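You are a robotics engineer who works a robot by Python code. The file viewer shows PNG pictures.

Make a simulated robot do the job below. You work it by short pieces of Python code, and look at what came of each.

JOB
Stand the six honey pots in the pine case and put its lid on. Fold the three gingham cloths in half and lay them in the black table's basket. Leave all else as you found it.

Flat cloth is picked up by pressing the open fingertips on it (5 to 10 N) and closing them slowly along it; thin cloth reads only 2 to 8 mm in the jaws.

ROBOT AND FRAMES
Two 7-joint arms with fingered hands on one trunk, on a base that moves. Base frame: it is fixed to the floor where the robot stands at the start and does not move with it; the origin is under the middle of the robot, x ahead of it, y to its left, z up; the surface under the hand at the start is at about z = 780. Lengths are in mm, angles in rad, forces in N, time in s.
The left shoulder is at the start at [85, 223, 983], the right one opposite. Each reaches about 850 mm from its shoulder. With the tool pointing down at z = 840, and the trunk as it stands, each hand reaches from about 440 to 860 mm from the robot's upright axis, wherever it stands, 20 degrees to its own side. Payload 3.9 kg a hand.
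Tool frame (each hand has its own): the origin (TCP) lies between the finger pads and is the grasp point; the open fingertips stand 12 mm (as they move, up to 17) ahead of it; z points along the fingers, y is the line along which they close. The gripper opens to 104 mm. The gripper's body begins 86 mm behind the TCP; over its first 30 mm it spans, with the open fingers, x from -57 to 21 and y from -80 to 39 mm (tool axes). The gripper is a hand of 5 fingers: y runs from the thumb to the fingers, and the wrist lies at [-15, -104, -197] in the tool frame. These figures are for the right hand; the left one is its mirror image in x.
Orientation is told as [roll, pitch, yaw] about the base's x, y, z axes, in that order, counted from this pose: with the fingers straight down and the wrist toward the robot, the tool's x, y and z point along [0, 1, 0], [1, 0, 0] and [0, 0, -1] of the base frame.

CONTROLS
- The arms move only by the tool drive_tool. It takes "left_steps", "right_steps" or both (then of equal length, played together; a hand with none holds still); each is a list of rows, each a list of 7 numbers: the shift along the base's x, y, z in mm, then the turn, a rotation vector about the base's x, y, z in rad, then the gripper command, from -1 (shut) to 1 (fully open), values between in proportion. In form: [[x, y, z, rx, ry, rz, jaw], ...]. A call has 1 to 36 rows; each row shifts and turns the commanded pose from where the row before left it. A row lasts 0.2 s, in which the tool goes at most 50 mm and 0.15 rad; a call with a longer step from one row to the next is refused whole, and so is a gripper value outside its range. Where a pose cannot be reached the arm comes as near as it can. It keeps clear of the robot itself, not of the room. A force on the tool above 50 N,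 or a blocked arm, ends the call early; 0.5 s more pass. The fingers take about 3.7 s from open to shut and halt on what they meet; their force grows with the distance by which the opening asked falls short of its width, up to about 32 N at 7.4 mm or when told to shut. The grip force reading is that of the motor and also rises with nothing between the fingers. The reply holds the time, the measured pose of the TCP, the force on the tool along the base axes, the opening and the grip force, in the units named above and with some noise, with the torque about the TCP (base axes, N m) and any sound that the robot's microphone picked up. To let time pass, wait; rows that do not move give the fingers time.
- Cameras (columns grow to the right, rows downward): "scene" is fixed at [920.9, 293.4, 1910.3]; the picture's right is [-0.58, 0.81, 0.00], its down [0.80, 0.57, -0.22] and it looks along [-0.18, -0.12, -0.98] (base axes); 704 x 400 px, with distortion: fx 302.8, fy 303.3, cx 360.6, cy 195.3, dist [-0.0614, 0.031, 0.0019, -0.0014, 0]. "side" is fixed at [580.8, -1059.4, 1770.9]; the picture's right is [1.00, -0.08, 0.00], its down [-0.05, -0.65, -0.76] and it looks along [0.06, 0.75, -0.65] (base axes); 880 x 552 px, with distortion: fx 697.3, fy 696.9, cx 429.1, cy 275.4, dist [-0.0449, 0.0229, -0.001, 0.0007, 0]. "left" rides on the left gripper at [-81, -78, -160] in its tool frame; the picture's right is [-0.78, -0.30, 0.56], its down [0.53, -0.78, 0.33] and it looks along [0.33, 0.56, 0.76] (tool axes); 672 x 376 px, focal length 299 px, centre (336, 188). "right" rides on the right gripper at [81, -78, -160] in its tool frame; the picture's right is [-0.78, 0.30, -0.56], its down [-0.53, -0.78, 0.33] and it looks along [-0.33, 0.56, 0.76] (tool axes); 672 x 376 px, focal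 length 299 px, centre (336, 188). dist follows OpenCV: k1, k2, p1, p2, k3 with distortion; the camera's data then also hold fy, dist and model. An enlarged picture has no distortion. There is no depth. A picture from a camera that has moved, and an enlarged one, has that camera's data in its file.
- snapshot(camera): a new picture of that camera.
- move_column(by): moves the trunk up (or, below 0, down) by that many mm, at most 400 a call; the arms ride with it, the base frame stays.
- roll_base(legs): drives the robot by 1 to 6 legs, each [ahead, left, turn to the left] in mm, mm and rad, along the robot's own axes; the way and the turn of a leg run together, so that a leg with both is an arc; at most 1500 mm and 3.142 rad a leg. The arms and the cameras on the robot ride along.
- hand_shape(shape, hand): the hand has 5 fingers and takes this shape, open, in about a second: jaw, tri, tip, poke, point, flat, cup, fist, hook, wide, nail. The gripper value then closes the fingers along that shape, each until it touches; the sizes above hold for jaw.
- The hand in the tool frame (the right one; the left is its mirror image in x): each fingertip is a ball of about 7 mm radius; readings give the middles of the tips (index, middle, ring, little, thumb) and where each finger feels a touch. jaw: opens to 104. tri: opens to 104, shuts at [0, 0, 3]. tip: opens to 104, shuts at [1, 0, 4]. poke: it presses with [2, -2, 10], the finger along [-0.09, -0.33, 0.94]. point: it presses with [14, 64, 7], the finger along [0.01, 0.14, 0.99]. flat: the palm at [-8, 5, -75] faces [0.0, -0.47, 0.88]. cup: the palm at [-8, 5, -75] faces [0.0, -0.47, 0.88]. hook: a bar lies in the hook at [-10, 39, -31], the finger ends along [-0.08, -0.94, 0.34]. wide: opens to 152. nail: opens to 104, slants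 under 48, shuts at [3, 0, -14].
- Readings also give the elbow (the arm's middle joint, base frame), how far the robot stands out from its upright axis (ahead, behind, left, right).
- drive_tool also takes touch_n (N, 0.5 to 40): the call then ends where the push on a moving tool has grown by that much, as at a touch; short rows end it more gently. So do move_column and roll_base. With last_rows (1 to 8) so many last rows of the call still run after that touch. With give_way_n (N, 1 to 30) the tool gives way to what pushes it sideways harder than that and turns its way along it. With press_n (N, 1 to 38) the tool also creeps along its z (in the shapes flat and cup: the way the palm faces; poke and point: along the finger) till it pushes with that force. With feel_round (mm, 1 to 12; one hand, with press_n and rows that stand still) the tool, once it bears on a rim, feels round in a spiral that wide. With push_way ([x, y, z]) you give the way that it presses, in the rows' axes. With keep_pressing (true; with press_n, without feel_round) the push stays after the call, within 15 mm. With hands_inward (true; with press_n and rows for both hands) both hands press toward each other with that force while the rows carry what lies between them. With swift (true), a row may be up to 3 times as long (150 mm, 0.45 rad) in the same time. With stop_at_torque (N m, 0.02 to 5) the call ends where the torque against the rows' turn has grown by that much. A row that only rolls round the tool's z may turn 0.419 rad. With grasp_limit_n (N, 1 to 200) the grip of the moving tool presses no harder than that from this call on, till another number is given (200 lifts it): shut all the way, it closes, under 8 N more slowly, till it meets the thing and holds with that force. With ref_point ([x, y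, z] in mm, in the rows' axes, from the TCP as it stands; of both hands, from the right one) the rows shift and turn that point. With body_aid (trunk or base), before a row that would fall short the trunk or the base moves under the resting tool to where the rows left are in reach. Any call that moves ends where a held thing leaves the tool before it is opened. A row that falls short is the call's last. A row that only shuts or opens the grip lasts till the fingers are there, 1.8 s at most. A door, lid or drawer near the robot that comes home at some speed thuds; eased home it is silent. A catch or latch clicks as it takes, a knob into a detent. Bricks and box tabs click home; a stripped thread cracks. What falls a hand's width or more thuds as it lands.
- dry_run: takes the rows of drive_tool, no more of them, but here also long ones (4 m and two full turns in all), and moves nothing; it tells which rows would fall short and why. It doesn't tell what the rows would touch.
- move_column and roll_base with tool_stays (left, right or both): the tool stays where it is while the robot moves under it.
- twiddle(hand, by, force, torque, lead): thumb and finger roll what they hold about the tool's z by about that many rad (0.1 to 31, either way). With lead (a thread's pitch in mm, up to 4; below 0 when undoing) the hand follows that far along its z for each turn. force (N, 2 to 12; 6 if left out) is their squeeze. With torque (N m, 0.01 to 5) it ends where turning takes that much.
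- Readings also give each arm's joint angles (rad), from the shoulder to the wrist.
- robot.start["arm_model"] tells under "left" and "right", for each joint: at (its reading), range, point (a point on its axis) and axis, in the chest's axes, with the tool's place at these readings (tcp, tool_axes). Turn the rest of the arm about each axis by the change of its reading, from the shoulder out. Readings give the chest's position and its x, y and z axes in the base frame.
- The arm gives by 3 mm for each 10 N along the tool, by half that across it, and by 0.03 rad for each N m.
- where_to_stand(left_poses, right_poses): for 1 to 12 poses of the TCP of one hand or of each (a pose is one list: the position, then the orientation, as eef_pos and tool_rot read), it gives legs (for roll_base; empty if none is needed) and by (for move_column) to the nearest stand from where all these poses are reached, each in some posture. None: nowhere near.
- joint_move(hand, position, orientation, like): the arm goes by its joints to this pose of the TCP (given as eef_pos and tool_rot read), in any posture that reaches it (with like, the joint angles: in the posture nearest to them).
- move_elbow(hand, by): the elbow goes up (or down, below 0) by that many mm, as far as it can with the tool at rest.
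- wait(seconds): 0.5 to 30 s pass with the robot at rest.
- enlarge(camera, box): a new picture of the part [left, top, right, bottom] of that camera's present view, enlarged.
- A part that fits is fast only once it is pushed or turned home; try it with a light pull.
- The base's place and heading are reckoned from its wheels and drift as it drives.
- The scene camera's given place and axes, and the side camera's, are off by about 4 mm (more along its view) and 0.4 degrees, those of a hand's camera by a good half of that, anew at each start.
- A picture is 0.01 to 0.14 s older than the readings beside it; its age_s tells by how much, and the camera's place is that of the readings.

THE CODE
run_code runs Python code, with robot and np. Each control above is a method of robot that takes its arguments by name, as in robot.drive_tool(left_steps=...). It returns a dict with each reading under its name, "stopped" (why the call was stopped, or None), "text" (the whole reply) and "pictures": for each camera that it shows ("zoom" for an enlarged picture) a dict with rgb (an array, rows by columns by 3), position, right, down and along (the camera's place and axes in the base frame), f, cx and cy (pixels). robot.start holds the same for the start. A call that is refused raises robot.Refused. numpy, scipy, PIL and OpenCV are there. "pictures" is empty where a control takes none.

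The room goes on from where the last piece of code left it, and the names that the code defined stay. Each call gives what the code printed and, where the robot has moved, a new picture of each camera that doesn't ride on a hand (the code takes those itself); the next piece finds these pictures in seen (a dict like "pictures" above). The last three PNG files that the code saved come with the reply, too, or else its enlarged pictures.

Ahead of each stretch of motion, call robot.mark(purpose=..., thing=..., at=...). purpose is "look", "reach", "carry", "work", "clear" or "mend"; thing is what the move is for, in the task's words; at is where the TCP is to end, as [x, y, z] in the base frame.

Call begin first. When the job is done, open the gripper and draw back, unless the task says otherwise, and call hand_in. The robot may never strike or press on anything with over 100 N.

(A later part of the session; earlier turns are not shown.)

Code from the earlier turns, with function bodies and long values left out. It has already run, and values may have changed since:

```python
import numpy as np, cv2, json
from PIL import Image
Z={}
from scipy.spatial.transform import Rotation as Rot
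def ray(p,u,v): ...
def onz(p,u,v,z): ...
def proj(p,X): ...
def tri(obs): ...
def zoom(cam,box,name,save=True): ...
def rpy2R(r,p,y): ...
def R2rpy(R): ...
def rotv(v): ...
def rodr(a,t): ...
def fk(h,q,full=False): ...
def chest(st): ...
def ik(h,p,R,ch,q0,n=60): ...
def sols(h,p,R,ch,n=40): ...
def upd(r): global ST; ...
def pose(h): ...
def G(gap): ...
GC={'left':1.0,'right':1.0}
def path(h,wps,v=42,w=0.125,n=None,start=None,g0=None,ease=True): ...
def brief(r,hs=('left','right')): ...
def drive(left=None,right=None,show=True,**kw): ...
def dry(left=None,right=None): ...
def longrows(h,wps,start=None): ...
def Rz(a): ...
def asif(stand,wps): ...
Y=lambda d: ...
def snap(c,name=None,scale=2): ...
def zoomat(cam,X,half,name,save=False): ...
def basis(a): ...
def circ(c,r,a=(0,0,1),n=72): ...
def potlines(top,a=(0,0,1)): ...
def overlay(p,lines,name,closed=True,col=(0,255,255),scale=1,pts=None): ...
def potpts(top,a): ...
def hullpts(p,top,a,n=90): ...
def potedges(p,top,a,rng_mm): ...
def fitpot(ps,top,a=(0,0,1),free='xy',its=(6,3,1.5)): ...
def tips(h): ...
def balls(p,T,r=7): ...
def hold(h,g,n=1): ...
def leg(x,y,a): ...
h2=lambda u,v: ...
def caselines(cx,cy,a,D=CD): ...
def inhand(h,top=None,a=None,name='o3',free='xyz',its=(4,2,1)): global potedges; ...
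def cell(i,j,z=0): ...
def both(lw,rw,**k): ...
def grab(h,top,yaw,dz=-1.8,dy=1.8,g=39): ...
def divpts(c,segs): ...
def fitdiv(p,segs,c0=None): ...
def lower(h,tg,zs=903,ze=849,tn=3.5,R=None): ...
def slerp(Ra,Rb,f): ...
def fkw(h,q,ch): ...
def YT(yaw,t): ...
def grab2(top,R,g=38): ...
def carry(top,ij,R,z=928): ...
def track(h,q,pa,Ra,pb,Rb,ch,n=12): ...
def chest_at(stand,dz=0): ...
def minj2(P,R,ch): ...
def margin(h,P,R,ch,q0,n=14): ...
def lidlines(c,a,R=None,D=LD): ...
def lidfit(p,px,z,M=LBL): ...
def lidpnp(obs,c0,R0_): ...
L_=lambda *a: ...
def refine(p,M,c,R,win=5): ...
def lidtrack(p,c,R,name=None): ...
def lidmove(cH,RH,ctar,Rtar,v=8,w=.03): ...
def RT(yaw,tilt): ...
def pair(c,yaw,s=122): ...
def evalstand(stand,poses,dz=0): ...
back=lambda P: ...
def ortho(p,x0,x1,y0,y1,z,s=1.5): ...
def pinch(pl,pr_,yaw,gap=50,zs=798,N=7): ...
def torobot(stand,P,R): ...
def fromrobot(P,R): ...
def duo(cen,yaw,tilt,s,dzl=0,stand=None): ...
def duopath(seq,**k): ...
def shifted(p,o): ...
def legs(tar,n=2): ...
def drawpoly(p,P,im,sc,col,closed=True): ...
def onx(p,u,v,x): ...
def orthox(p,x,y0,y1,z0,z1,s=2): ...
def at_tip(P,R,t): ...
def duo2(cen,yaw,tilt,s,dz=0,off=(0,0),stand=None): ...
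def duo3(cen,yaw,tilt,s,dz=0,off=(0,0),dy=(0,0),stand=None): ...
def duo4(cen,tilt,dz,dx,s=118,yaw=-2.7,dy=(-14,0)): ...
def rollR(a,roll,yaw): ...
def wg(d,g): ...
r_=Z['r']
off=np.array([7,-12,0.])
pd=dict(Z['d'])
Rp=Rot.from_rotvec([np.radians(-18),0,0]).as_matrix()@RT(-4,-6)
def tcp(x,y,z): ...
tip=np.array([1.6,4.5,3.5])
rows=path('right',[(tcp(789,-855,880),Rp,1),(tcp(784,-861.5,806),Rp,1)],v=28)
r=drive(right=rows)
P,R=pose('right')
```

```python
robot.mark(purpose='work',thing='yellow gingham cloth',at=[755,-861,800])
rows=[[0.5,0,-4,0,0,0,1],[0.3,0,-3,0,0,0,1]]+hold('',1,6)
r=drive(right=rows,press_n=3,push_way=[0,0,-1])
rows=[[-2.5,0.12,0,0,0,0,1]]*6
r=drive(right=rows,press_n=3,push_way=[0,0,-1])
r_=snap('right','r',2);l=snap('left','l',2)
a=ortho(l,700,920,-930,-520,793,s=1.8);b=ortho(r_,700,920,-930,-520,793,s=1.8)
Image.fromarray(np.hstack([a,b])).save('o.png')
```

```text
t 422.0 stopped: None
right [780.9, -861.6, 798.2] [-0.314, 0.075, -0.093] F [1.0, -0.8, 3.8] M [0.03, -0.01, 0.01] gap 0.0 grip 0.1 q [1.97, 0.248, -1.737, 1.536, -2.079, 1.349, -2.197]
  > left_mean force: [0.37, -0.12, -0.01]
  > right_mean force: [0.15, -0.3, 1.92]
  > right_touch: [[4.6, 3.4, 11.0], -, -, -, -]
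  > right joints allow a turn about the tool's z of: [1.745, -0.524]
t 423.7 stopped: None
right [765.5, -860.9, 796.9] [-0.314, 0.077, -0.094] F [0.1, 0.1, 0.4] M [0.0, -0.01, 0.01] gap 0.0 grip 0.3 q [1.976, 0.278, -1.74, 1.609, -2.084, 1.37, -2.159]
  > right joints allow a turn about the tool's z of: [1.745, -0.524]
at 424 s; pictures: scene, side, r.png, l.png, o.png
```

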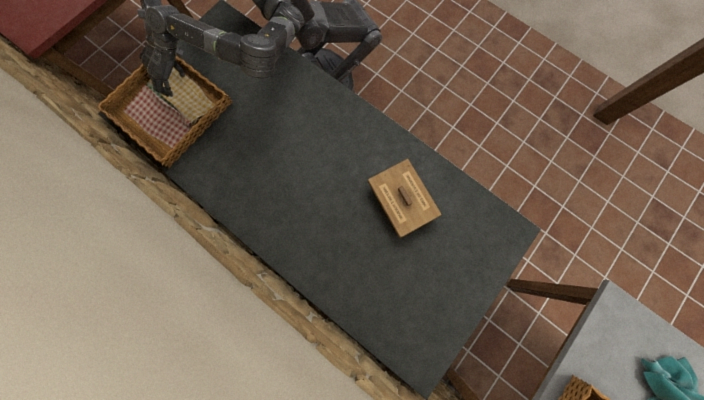

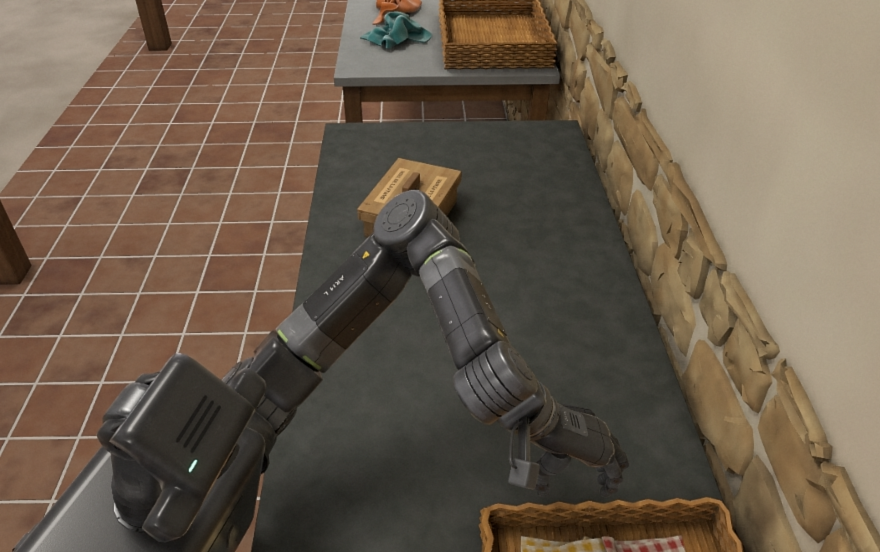

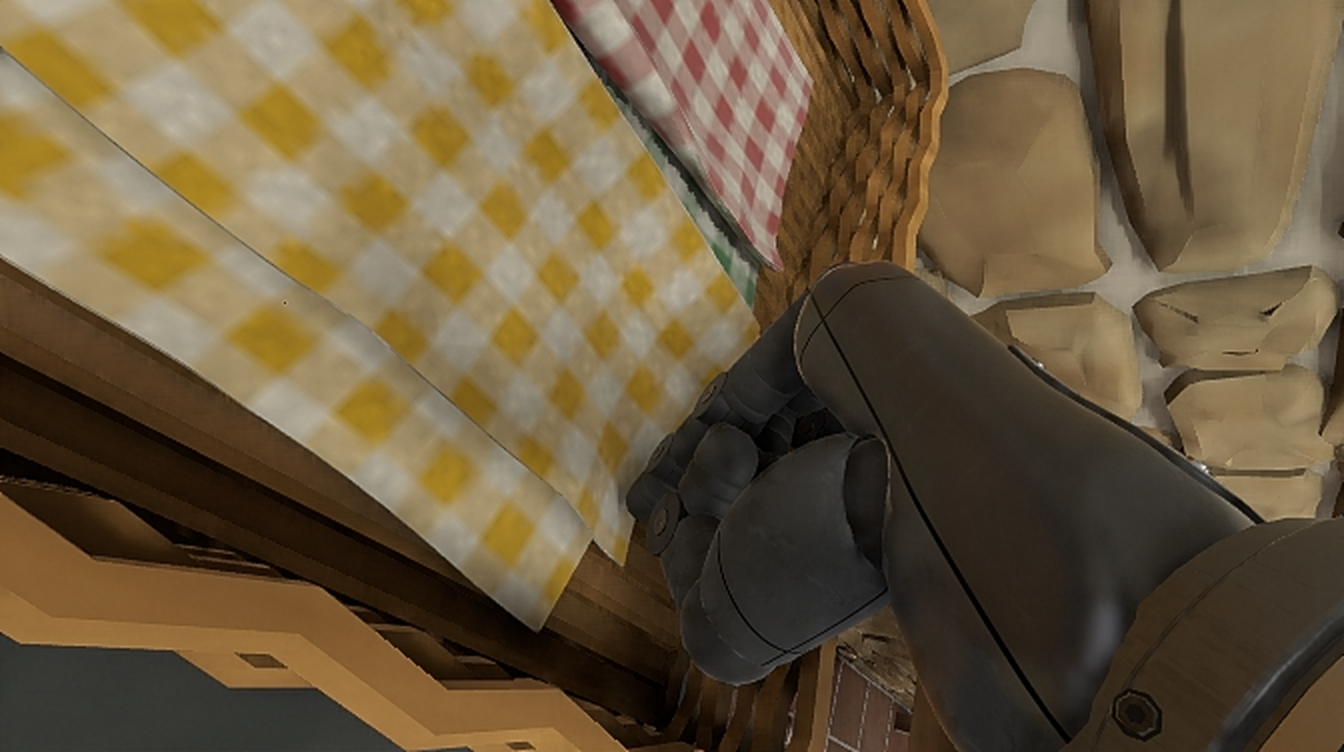

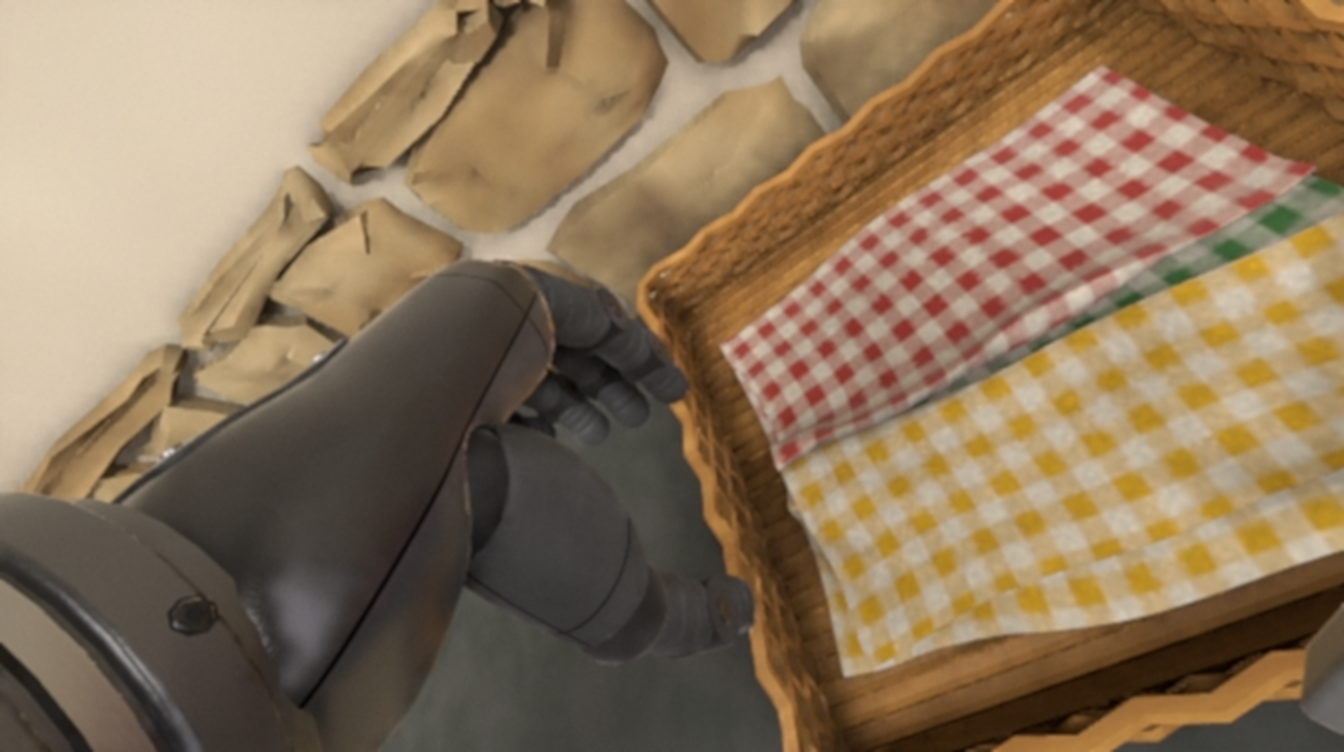

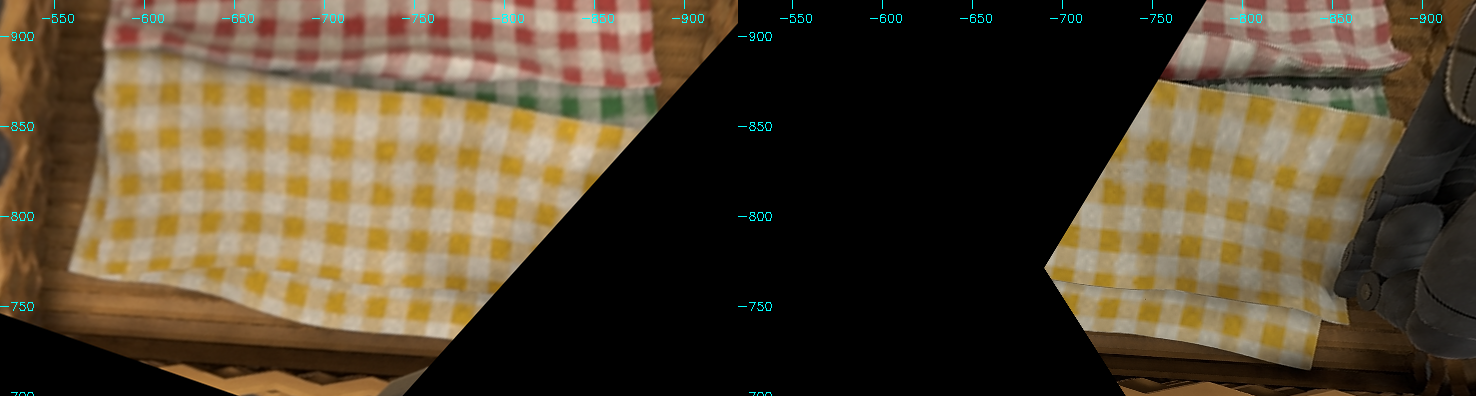

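```python
rows=hold('',1,2)+[[-2,0.45,0,0,0.01,0,1]]*7+hold('',1,1)
r=drive(right=rows,press_n=2.5,push_way=[0,0,-1])
P,R=pose('right');print('tip',P+R@np.array(r['right_fingertips'][0]))
r_=snap('right','r',2);l=snap('left','l',2)
a=ortho(l,690,920,-930,-520,793,s=1.8);b=ortho(r_,690,920,-930,-520,793,s=1.8)
Image.fromarray(np.hstack([a,b])).save('o.png')
```

```text
t 426.3 stopped: None
right [751.4, -856.9, 798.9] [-0.321, 0.145, -0.098] F [0.3, 0.0, 1.4] M [0.01, -0.03, 0.01] gap 0.0 grip 0.1 q [1.986, 0.269, -1.73, 1.607, -2.014, 1.415, -2.187]
  > right joints allow a turn about the tool's z of: [1.745, -0.524]
tip [ 752.59 -856.03  794.68]
at 426 s; pictures: scene, side, r.png, l.png, o.png
```

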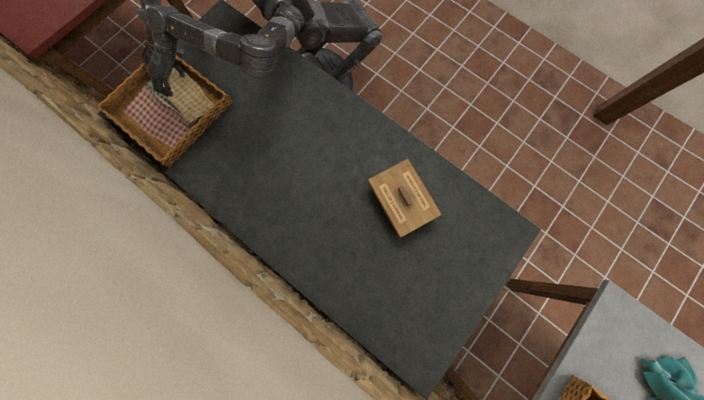

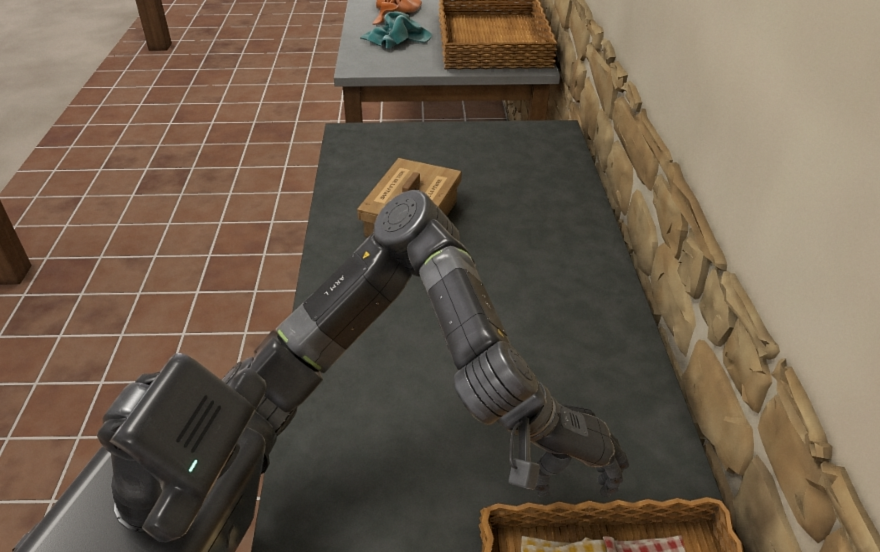

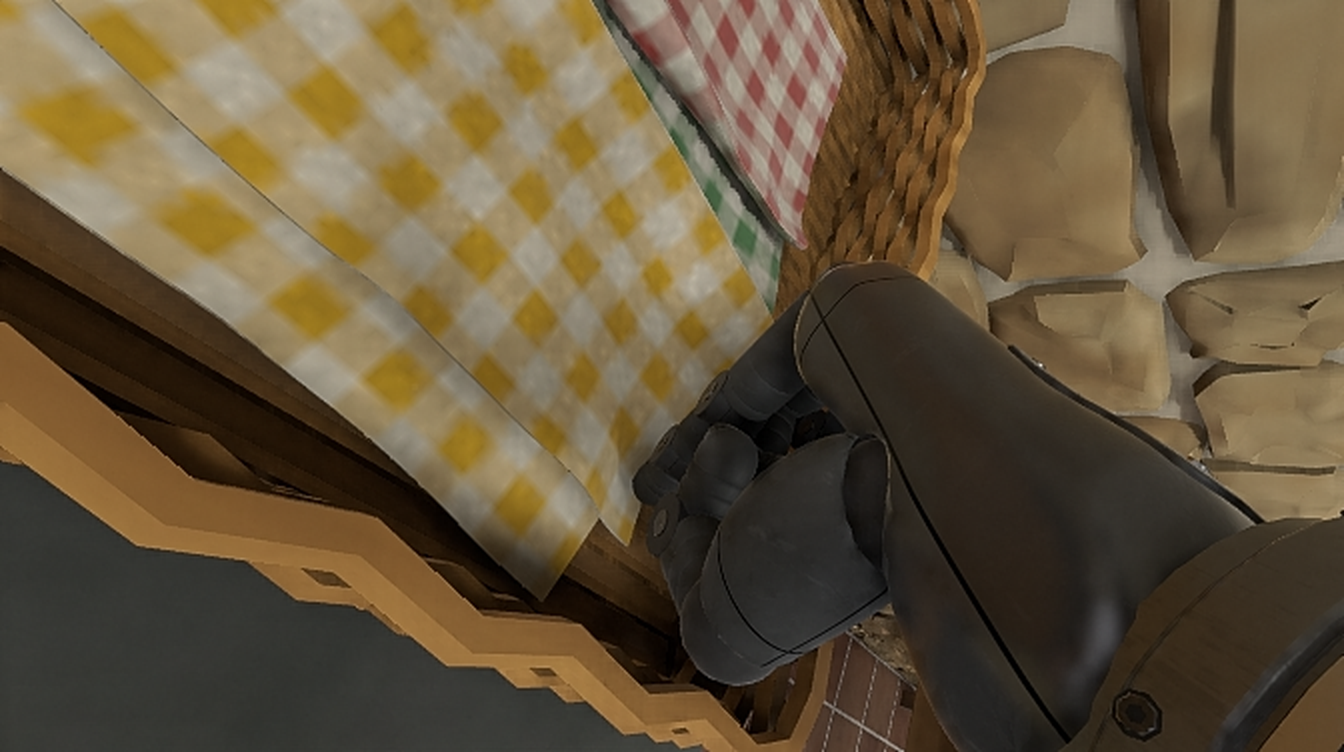

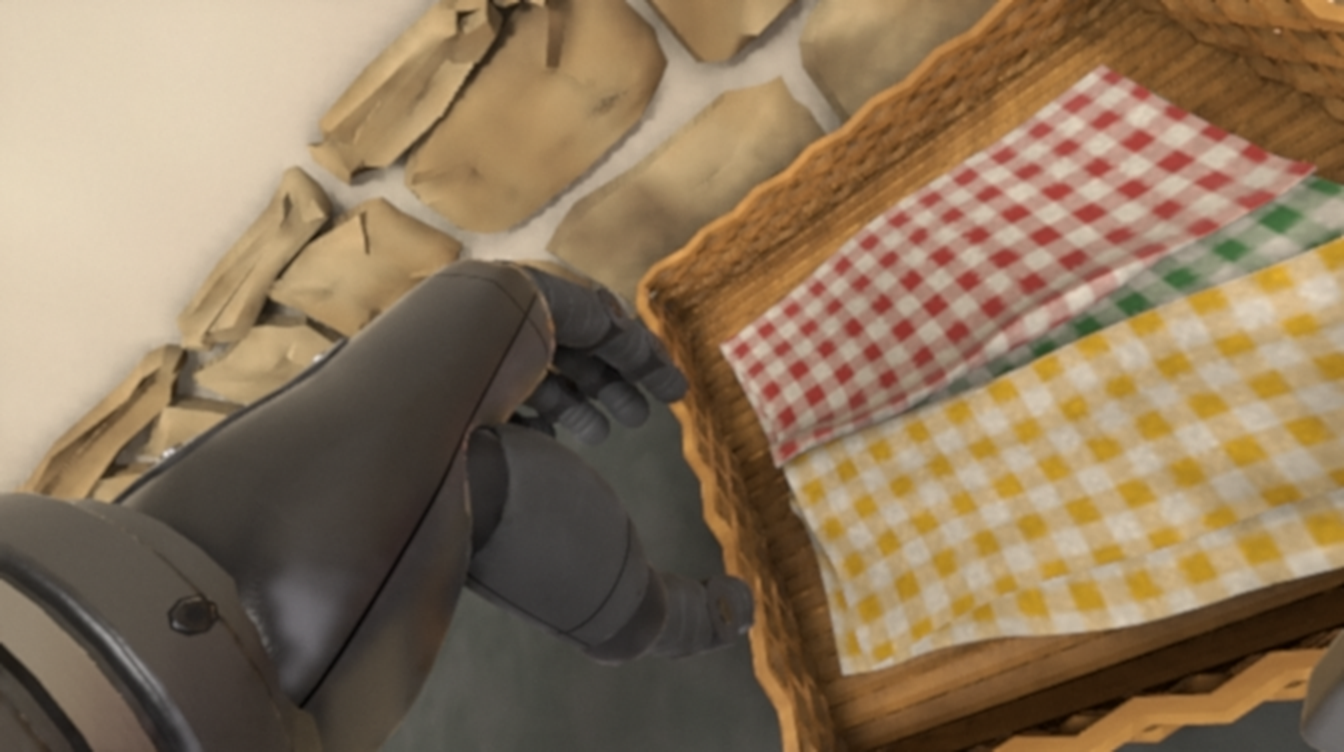

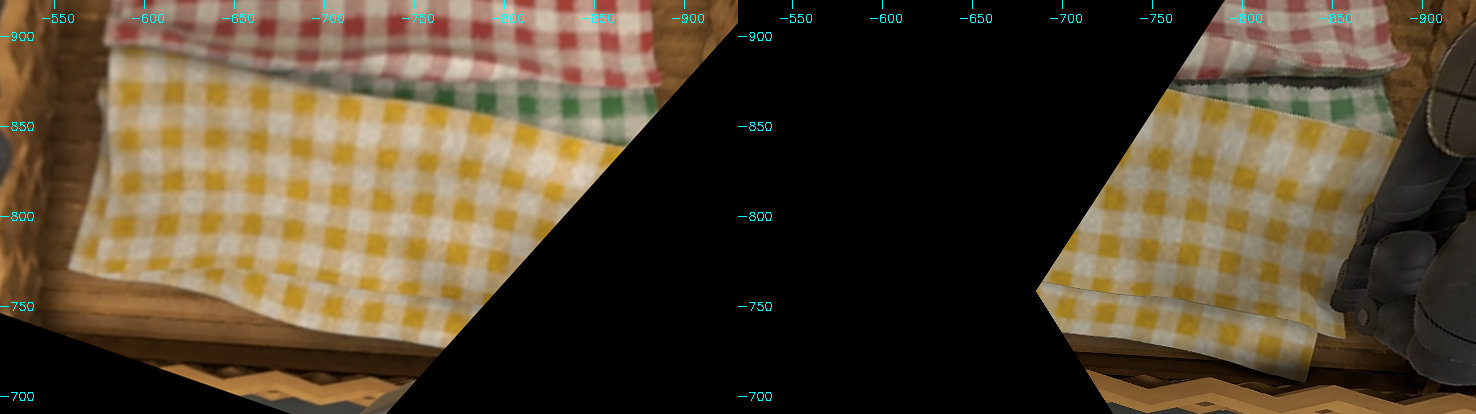

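```python
rows=[[0,0,0,0,0.04,0,1]]*2+[[-1.6,0.45,0,0,0.018,0,1]]*7+hold('',1,1)
print(robot.dry_run(right_steps=rows)['text'][:80])
r=drive(right=rows,press_n=3.5,push_way=[0,0,-1])
P,R=pose('right');print('tip',P+R@np.array(r['right_fingertips'][0]))
r_=snap('right','r',2);l=snap('left','l',2)
a=ortho(l,690,920,-930,-520,793,s=1.8);b=ortho(r_,690,920,-930,-520,793,s=1.8)
Image.fromarray(np.hstack([a,b])).save('o.png')
```

```text
every row is in reach
right fingertips at the last pose, as now bent (base frame
t 428.5 stopped: None
right [740.9, -854.1, 799.1] [-0.342, 0.354, -0.1] F [0.5, -0.8, 3.7] M [0.04, -0.02, 0.01] gap 0.0 grip 0.0 q [1.983, 0.194, -1.709, 1.438, -1.829, 1.513, -2.367]
  > right joints allow a turn about the tool's z of: [1.396, -0.524]
tip [ 741.18 -853.23  794.73]
at 428 s; pictures: scene, side, r.png, l.png, o.png
```

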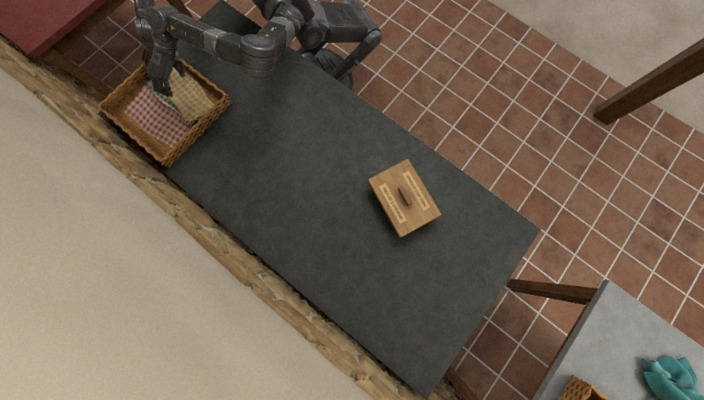

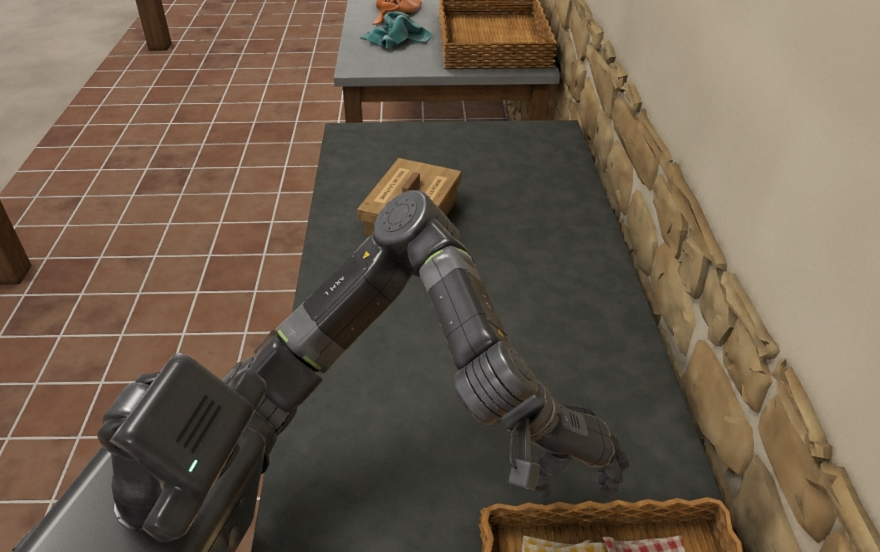

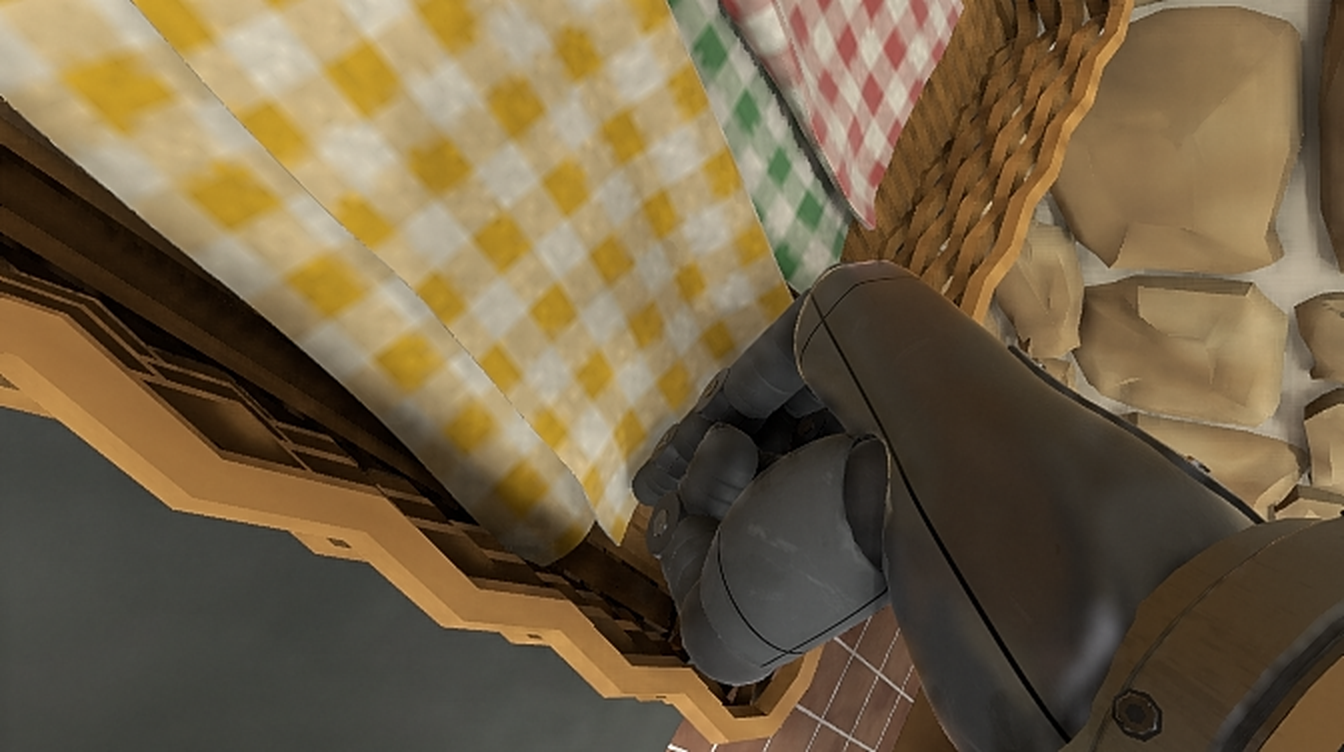

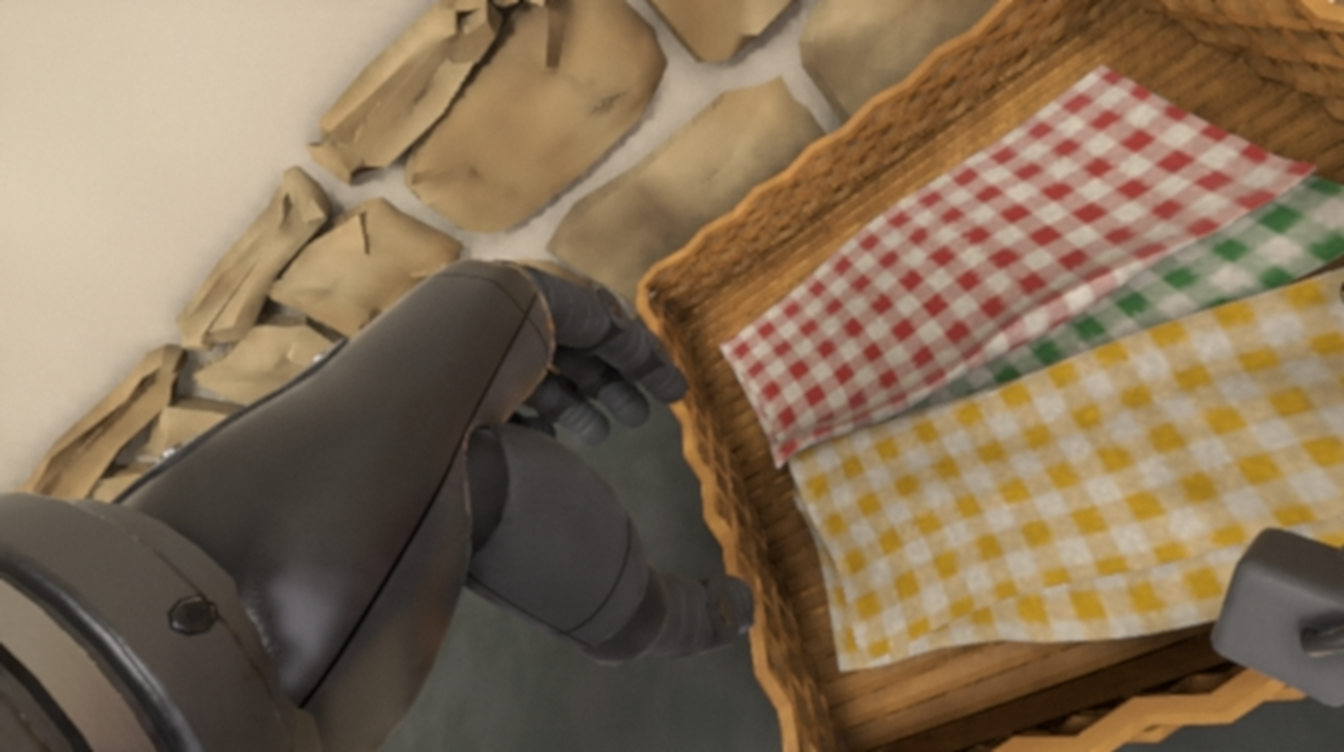

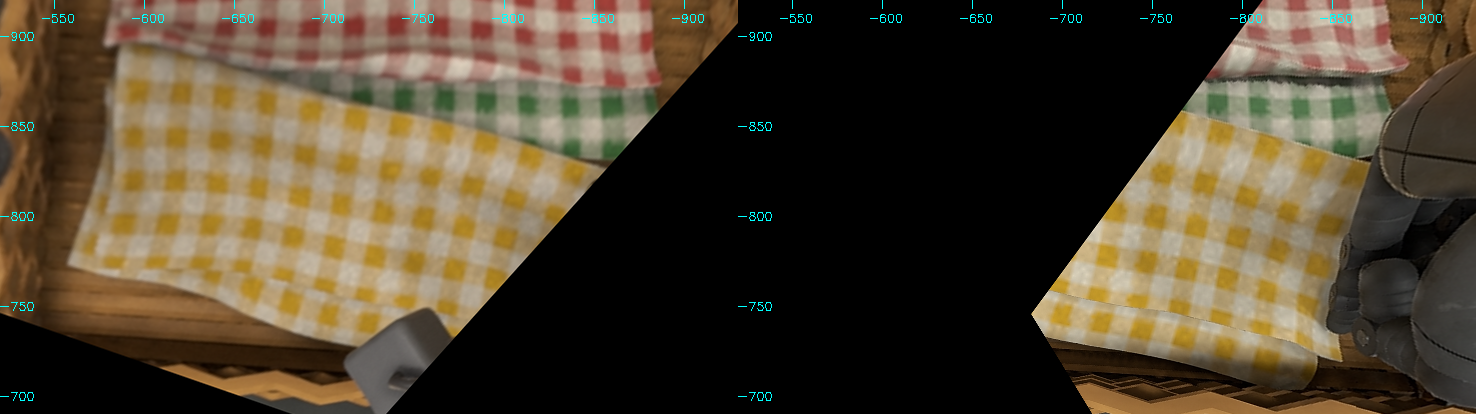

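```python
robot.mark(purpose='clear',thing='yellow gingham cloth',at=[790,-850,990])
P,R=pose('right')
rows=path('right',[(P+[2,0,22],R,1),((765,-853,900),slerp(R,RT(-3,2),0.5),1),((790,-850,990),RT(-3,2),1)],v=26,w=.08)
print(robot.dry_run(right_steps=rows)['text'][:80])
r=drive(right=rows)
r_=snap('right','r',2);l=snap('left','l',2)
a=ortho(l,690,1060,-930,-520,795,s=1.8);b=ortho(r_,690,1060,-930,-520,795,s=1.8)
Image.fromarray(np.hstack([a,b])).save('o.png')
```

```text
every row is in reach
right fingertips at the last pose, as now bent (base frame
t 431.0 stopped: None
right [789.7, -850.1, 988.8] [-0.002, -0.031, -0.051] F [0.4, -0.1, 0.0] M [0.01, 0.04, 0.03] gap 0.0 grip 0.2 q [2.154, 0.346, -1.429, 1.438, -1.77, 1.358, -2.372]
  > right joints allow a turn about the tool's z of: [1.745, -0.349]
at 431 s; pictures: scene, side, r.png, l.png, o.png
```

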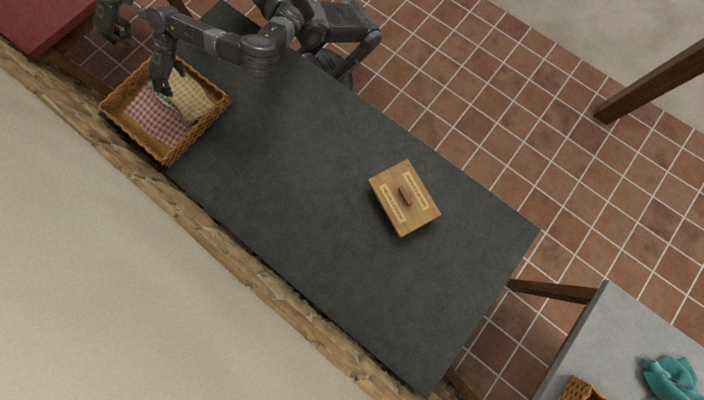

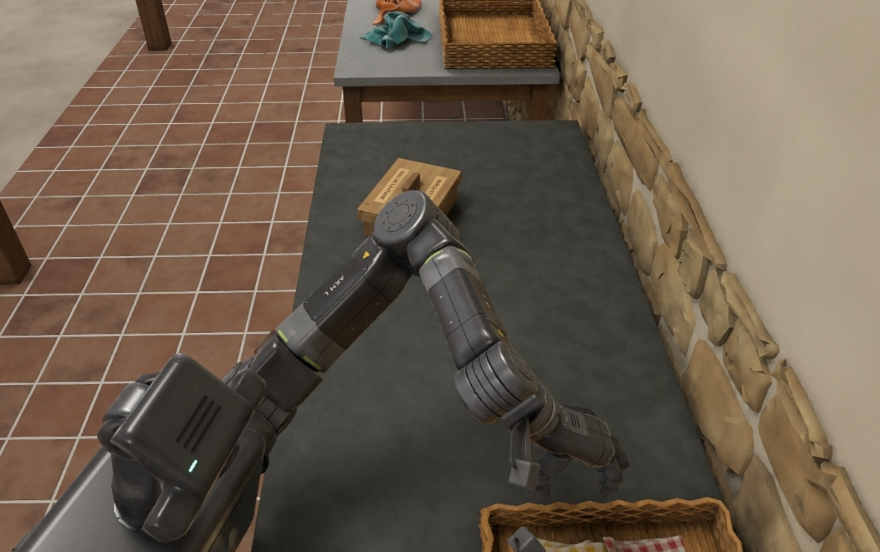

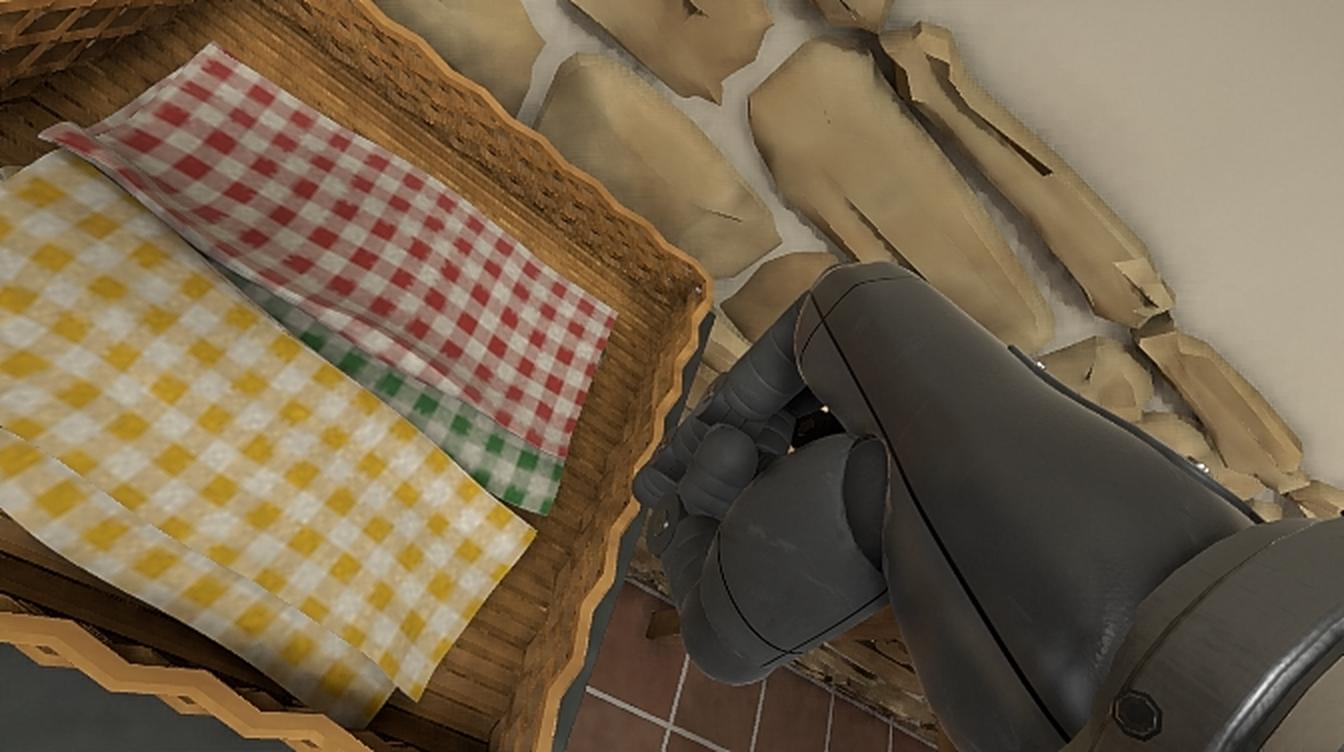

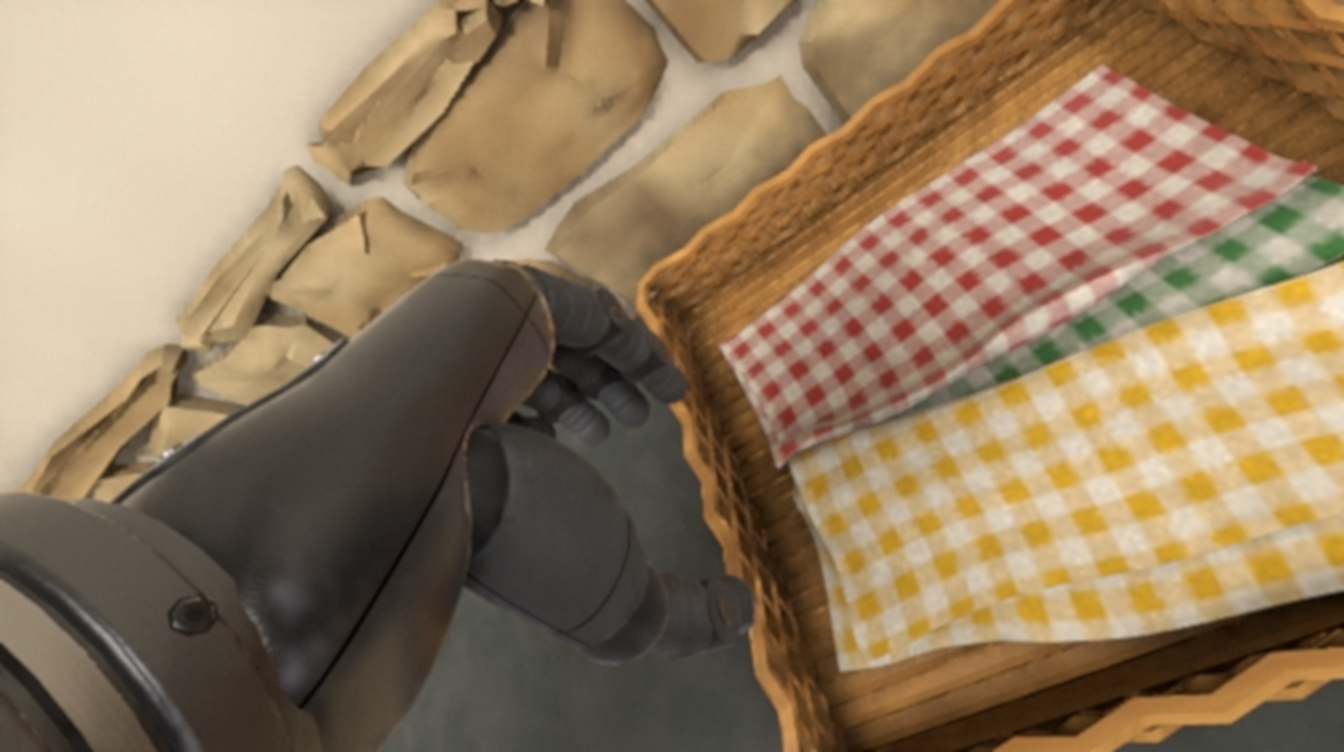

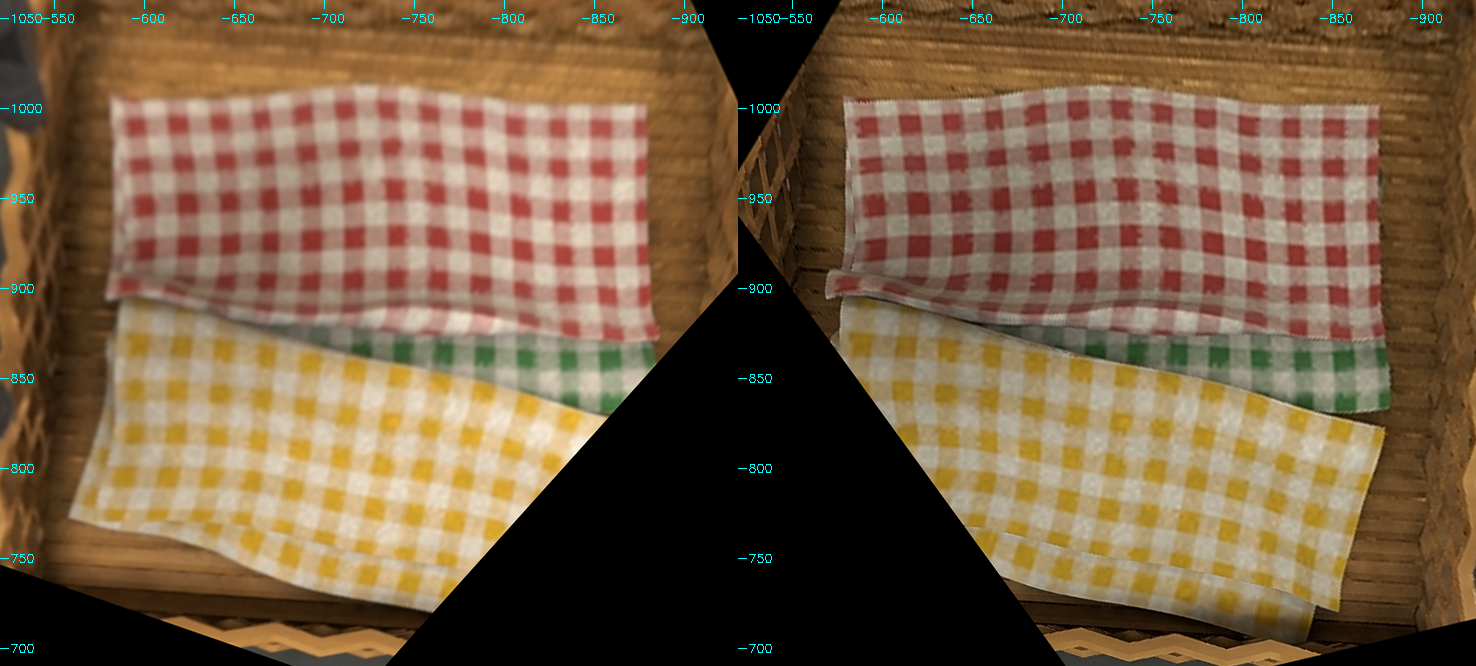

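```python
robot.mark(purpose='clear',thing='basket',at=[715,-725,1025])
r=upd(robot.hand_shape(shape='jaw',hand='right'));GC['right']=1.0
L,Rr=duopath([wg(duo(np.array([715,-722,1025.]),-3,0,123),1.0)],v=26)
d=robot.dry_run(left_steps=L,right_steps=Rr);print(d['text'][:80])
if d['text'].startswith('every row'): drive(L+hold('',1,1),Rr+hold('',1,1))
zoom('scene',[90,40,240,175],'b',True)
zoom('side',[335,140,490,262],'d',True)
zoom('scene',[350,148,460,248],'e',True)
```

```text
every row is in reach
left fingertips at the last pose, as now bent (base frame)
t 434.5 stopped: None
left [721.0, -598.9, 1023.9] [-0.002, 0.002, -0.052] F [0.2, 0.2, 0.2] M [-0.01, 0.07, 0.0] gap 99.2 grip 0.1 q [-0.307, 2.334, 1.229, 2.084, 1.7, -1.595, 1.515]
right [708.8, -845.0, 1025.1] [0.003, -0.002, -0.051] F [0.4, 0.1, 0.1] M [-0.02, 0.04, 0.01] gap 103.2 grip 0.1 q [2.239, 0.473, -1.36, 1.677, -1.662, 1.499, -2.26]
  > left joints allow a turn about the tool's z of: [2.967, -0.698]
  > right joints allow a turn about the tool's z of: [1.92, -0.524]
at 435 s; pictures: scene, side, b.png, d.png, e.png
```

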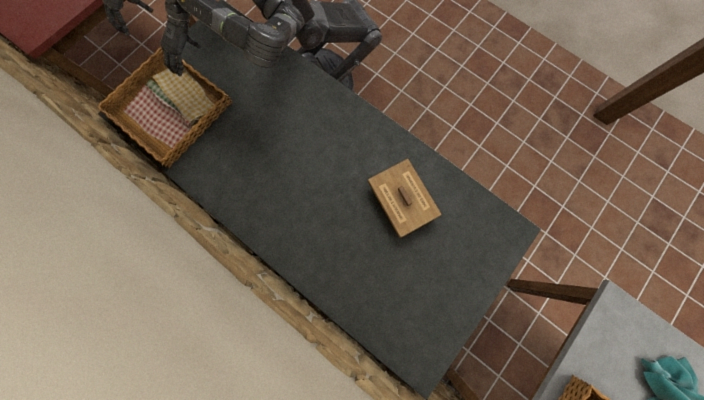

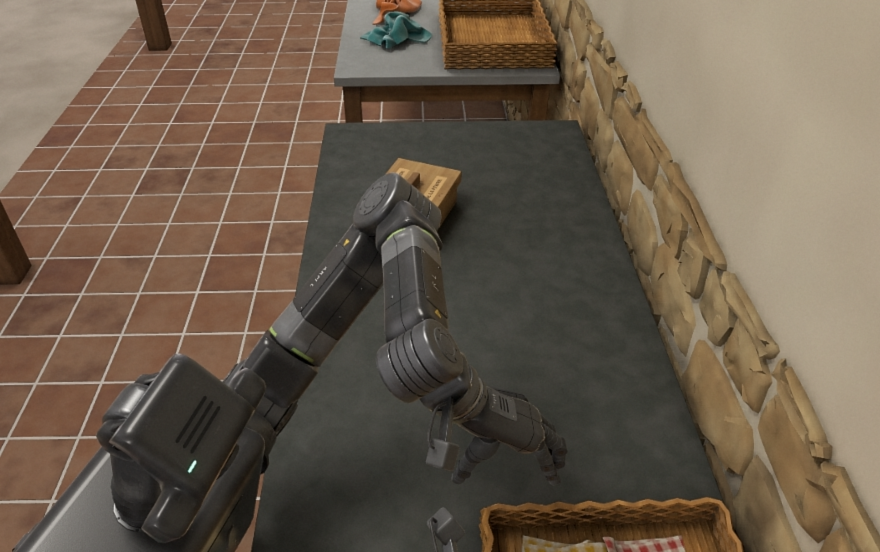

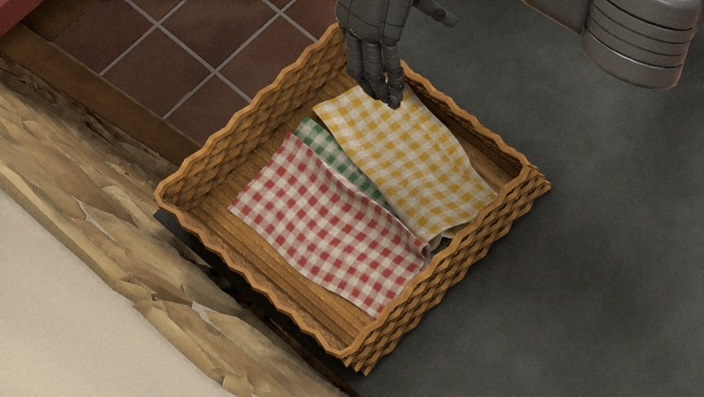

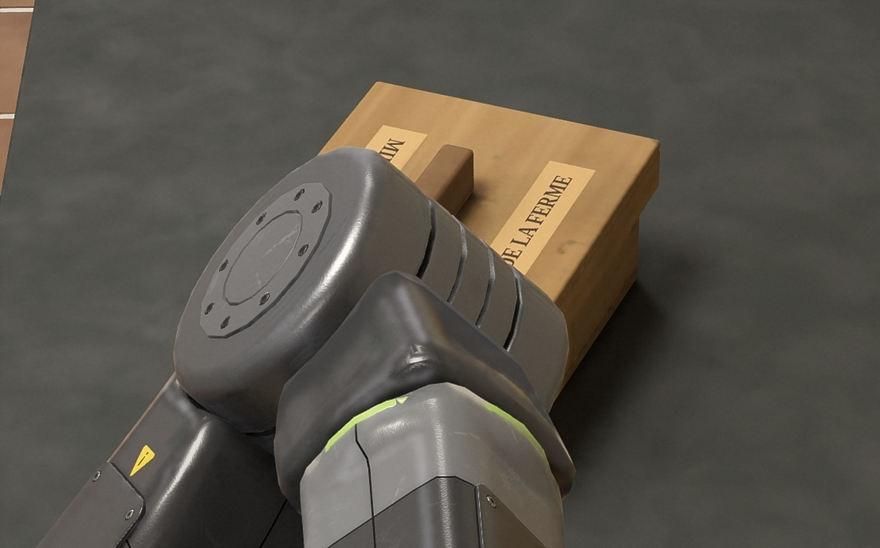

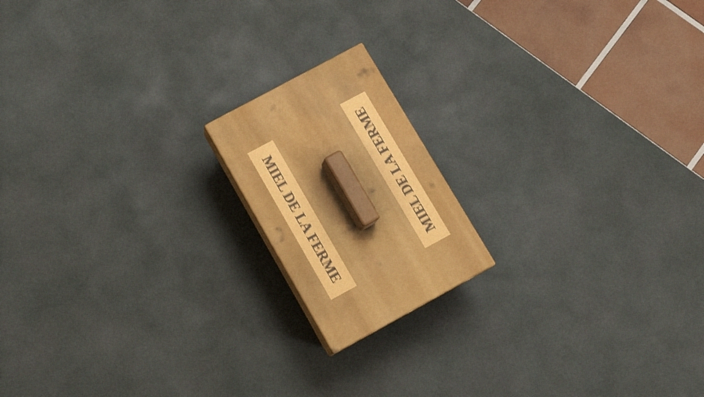

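Request:
hand_in()

```text
Handed in.
```

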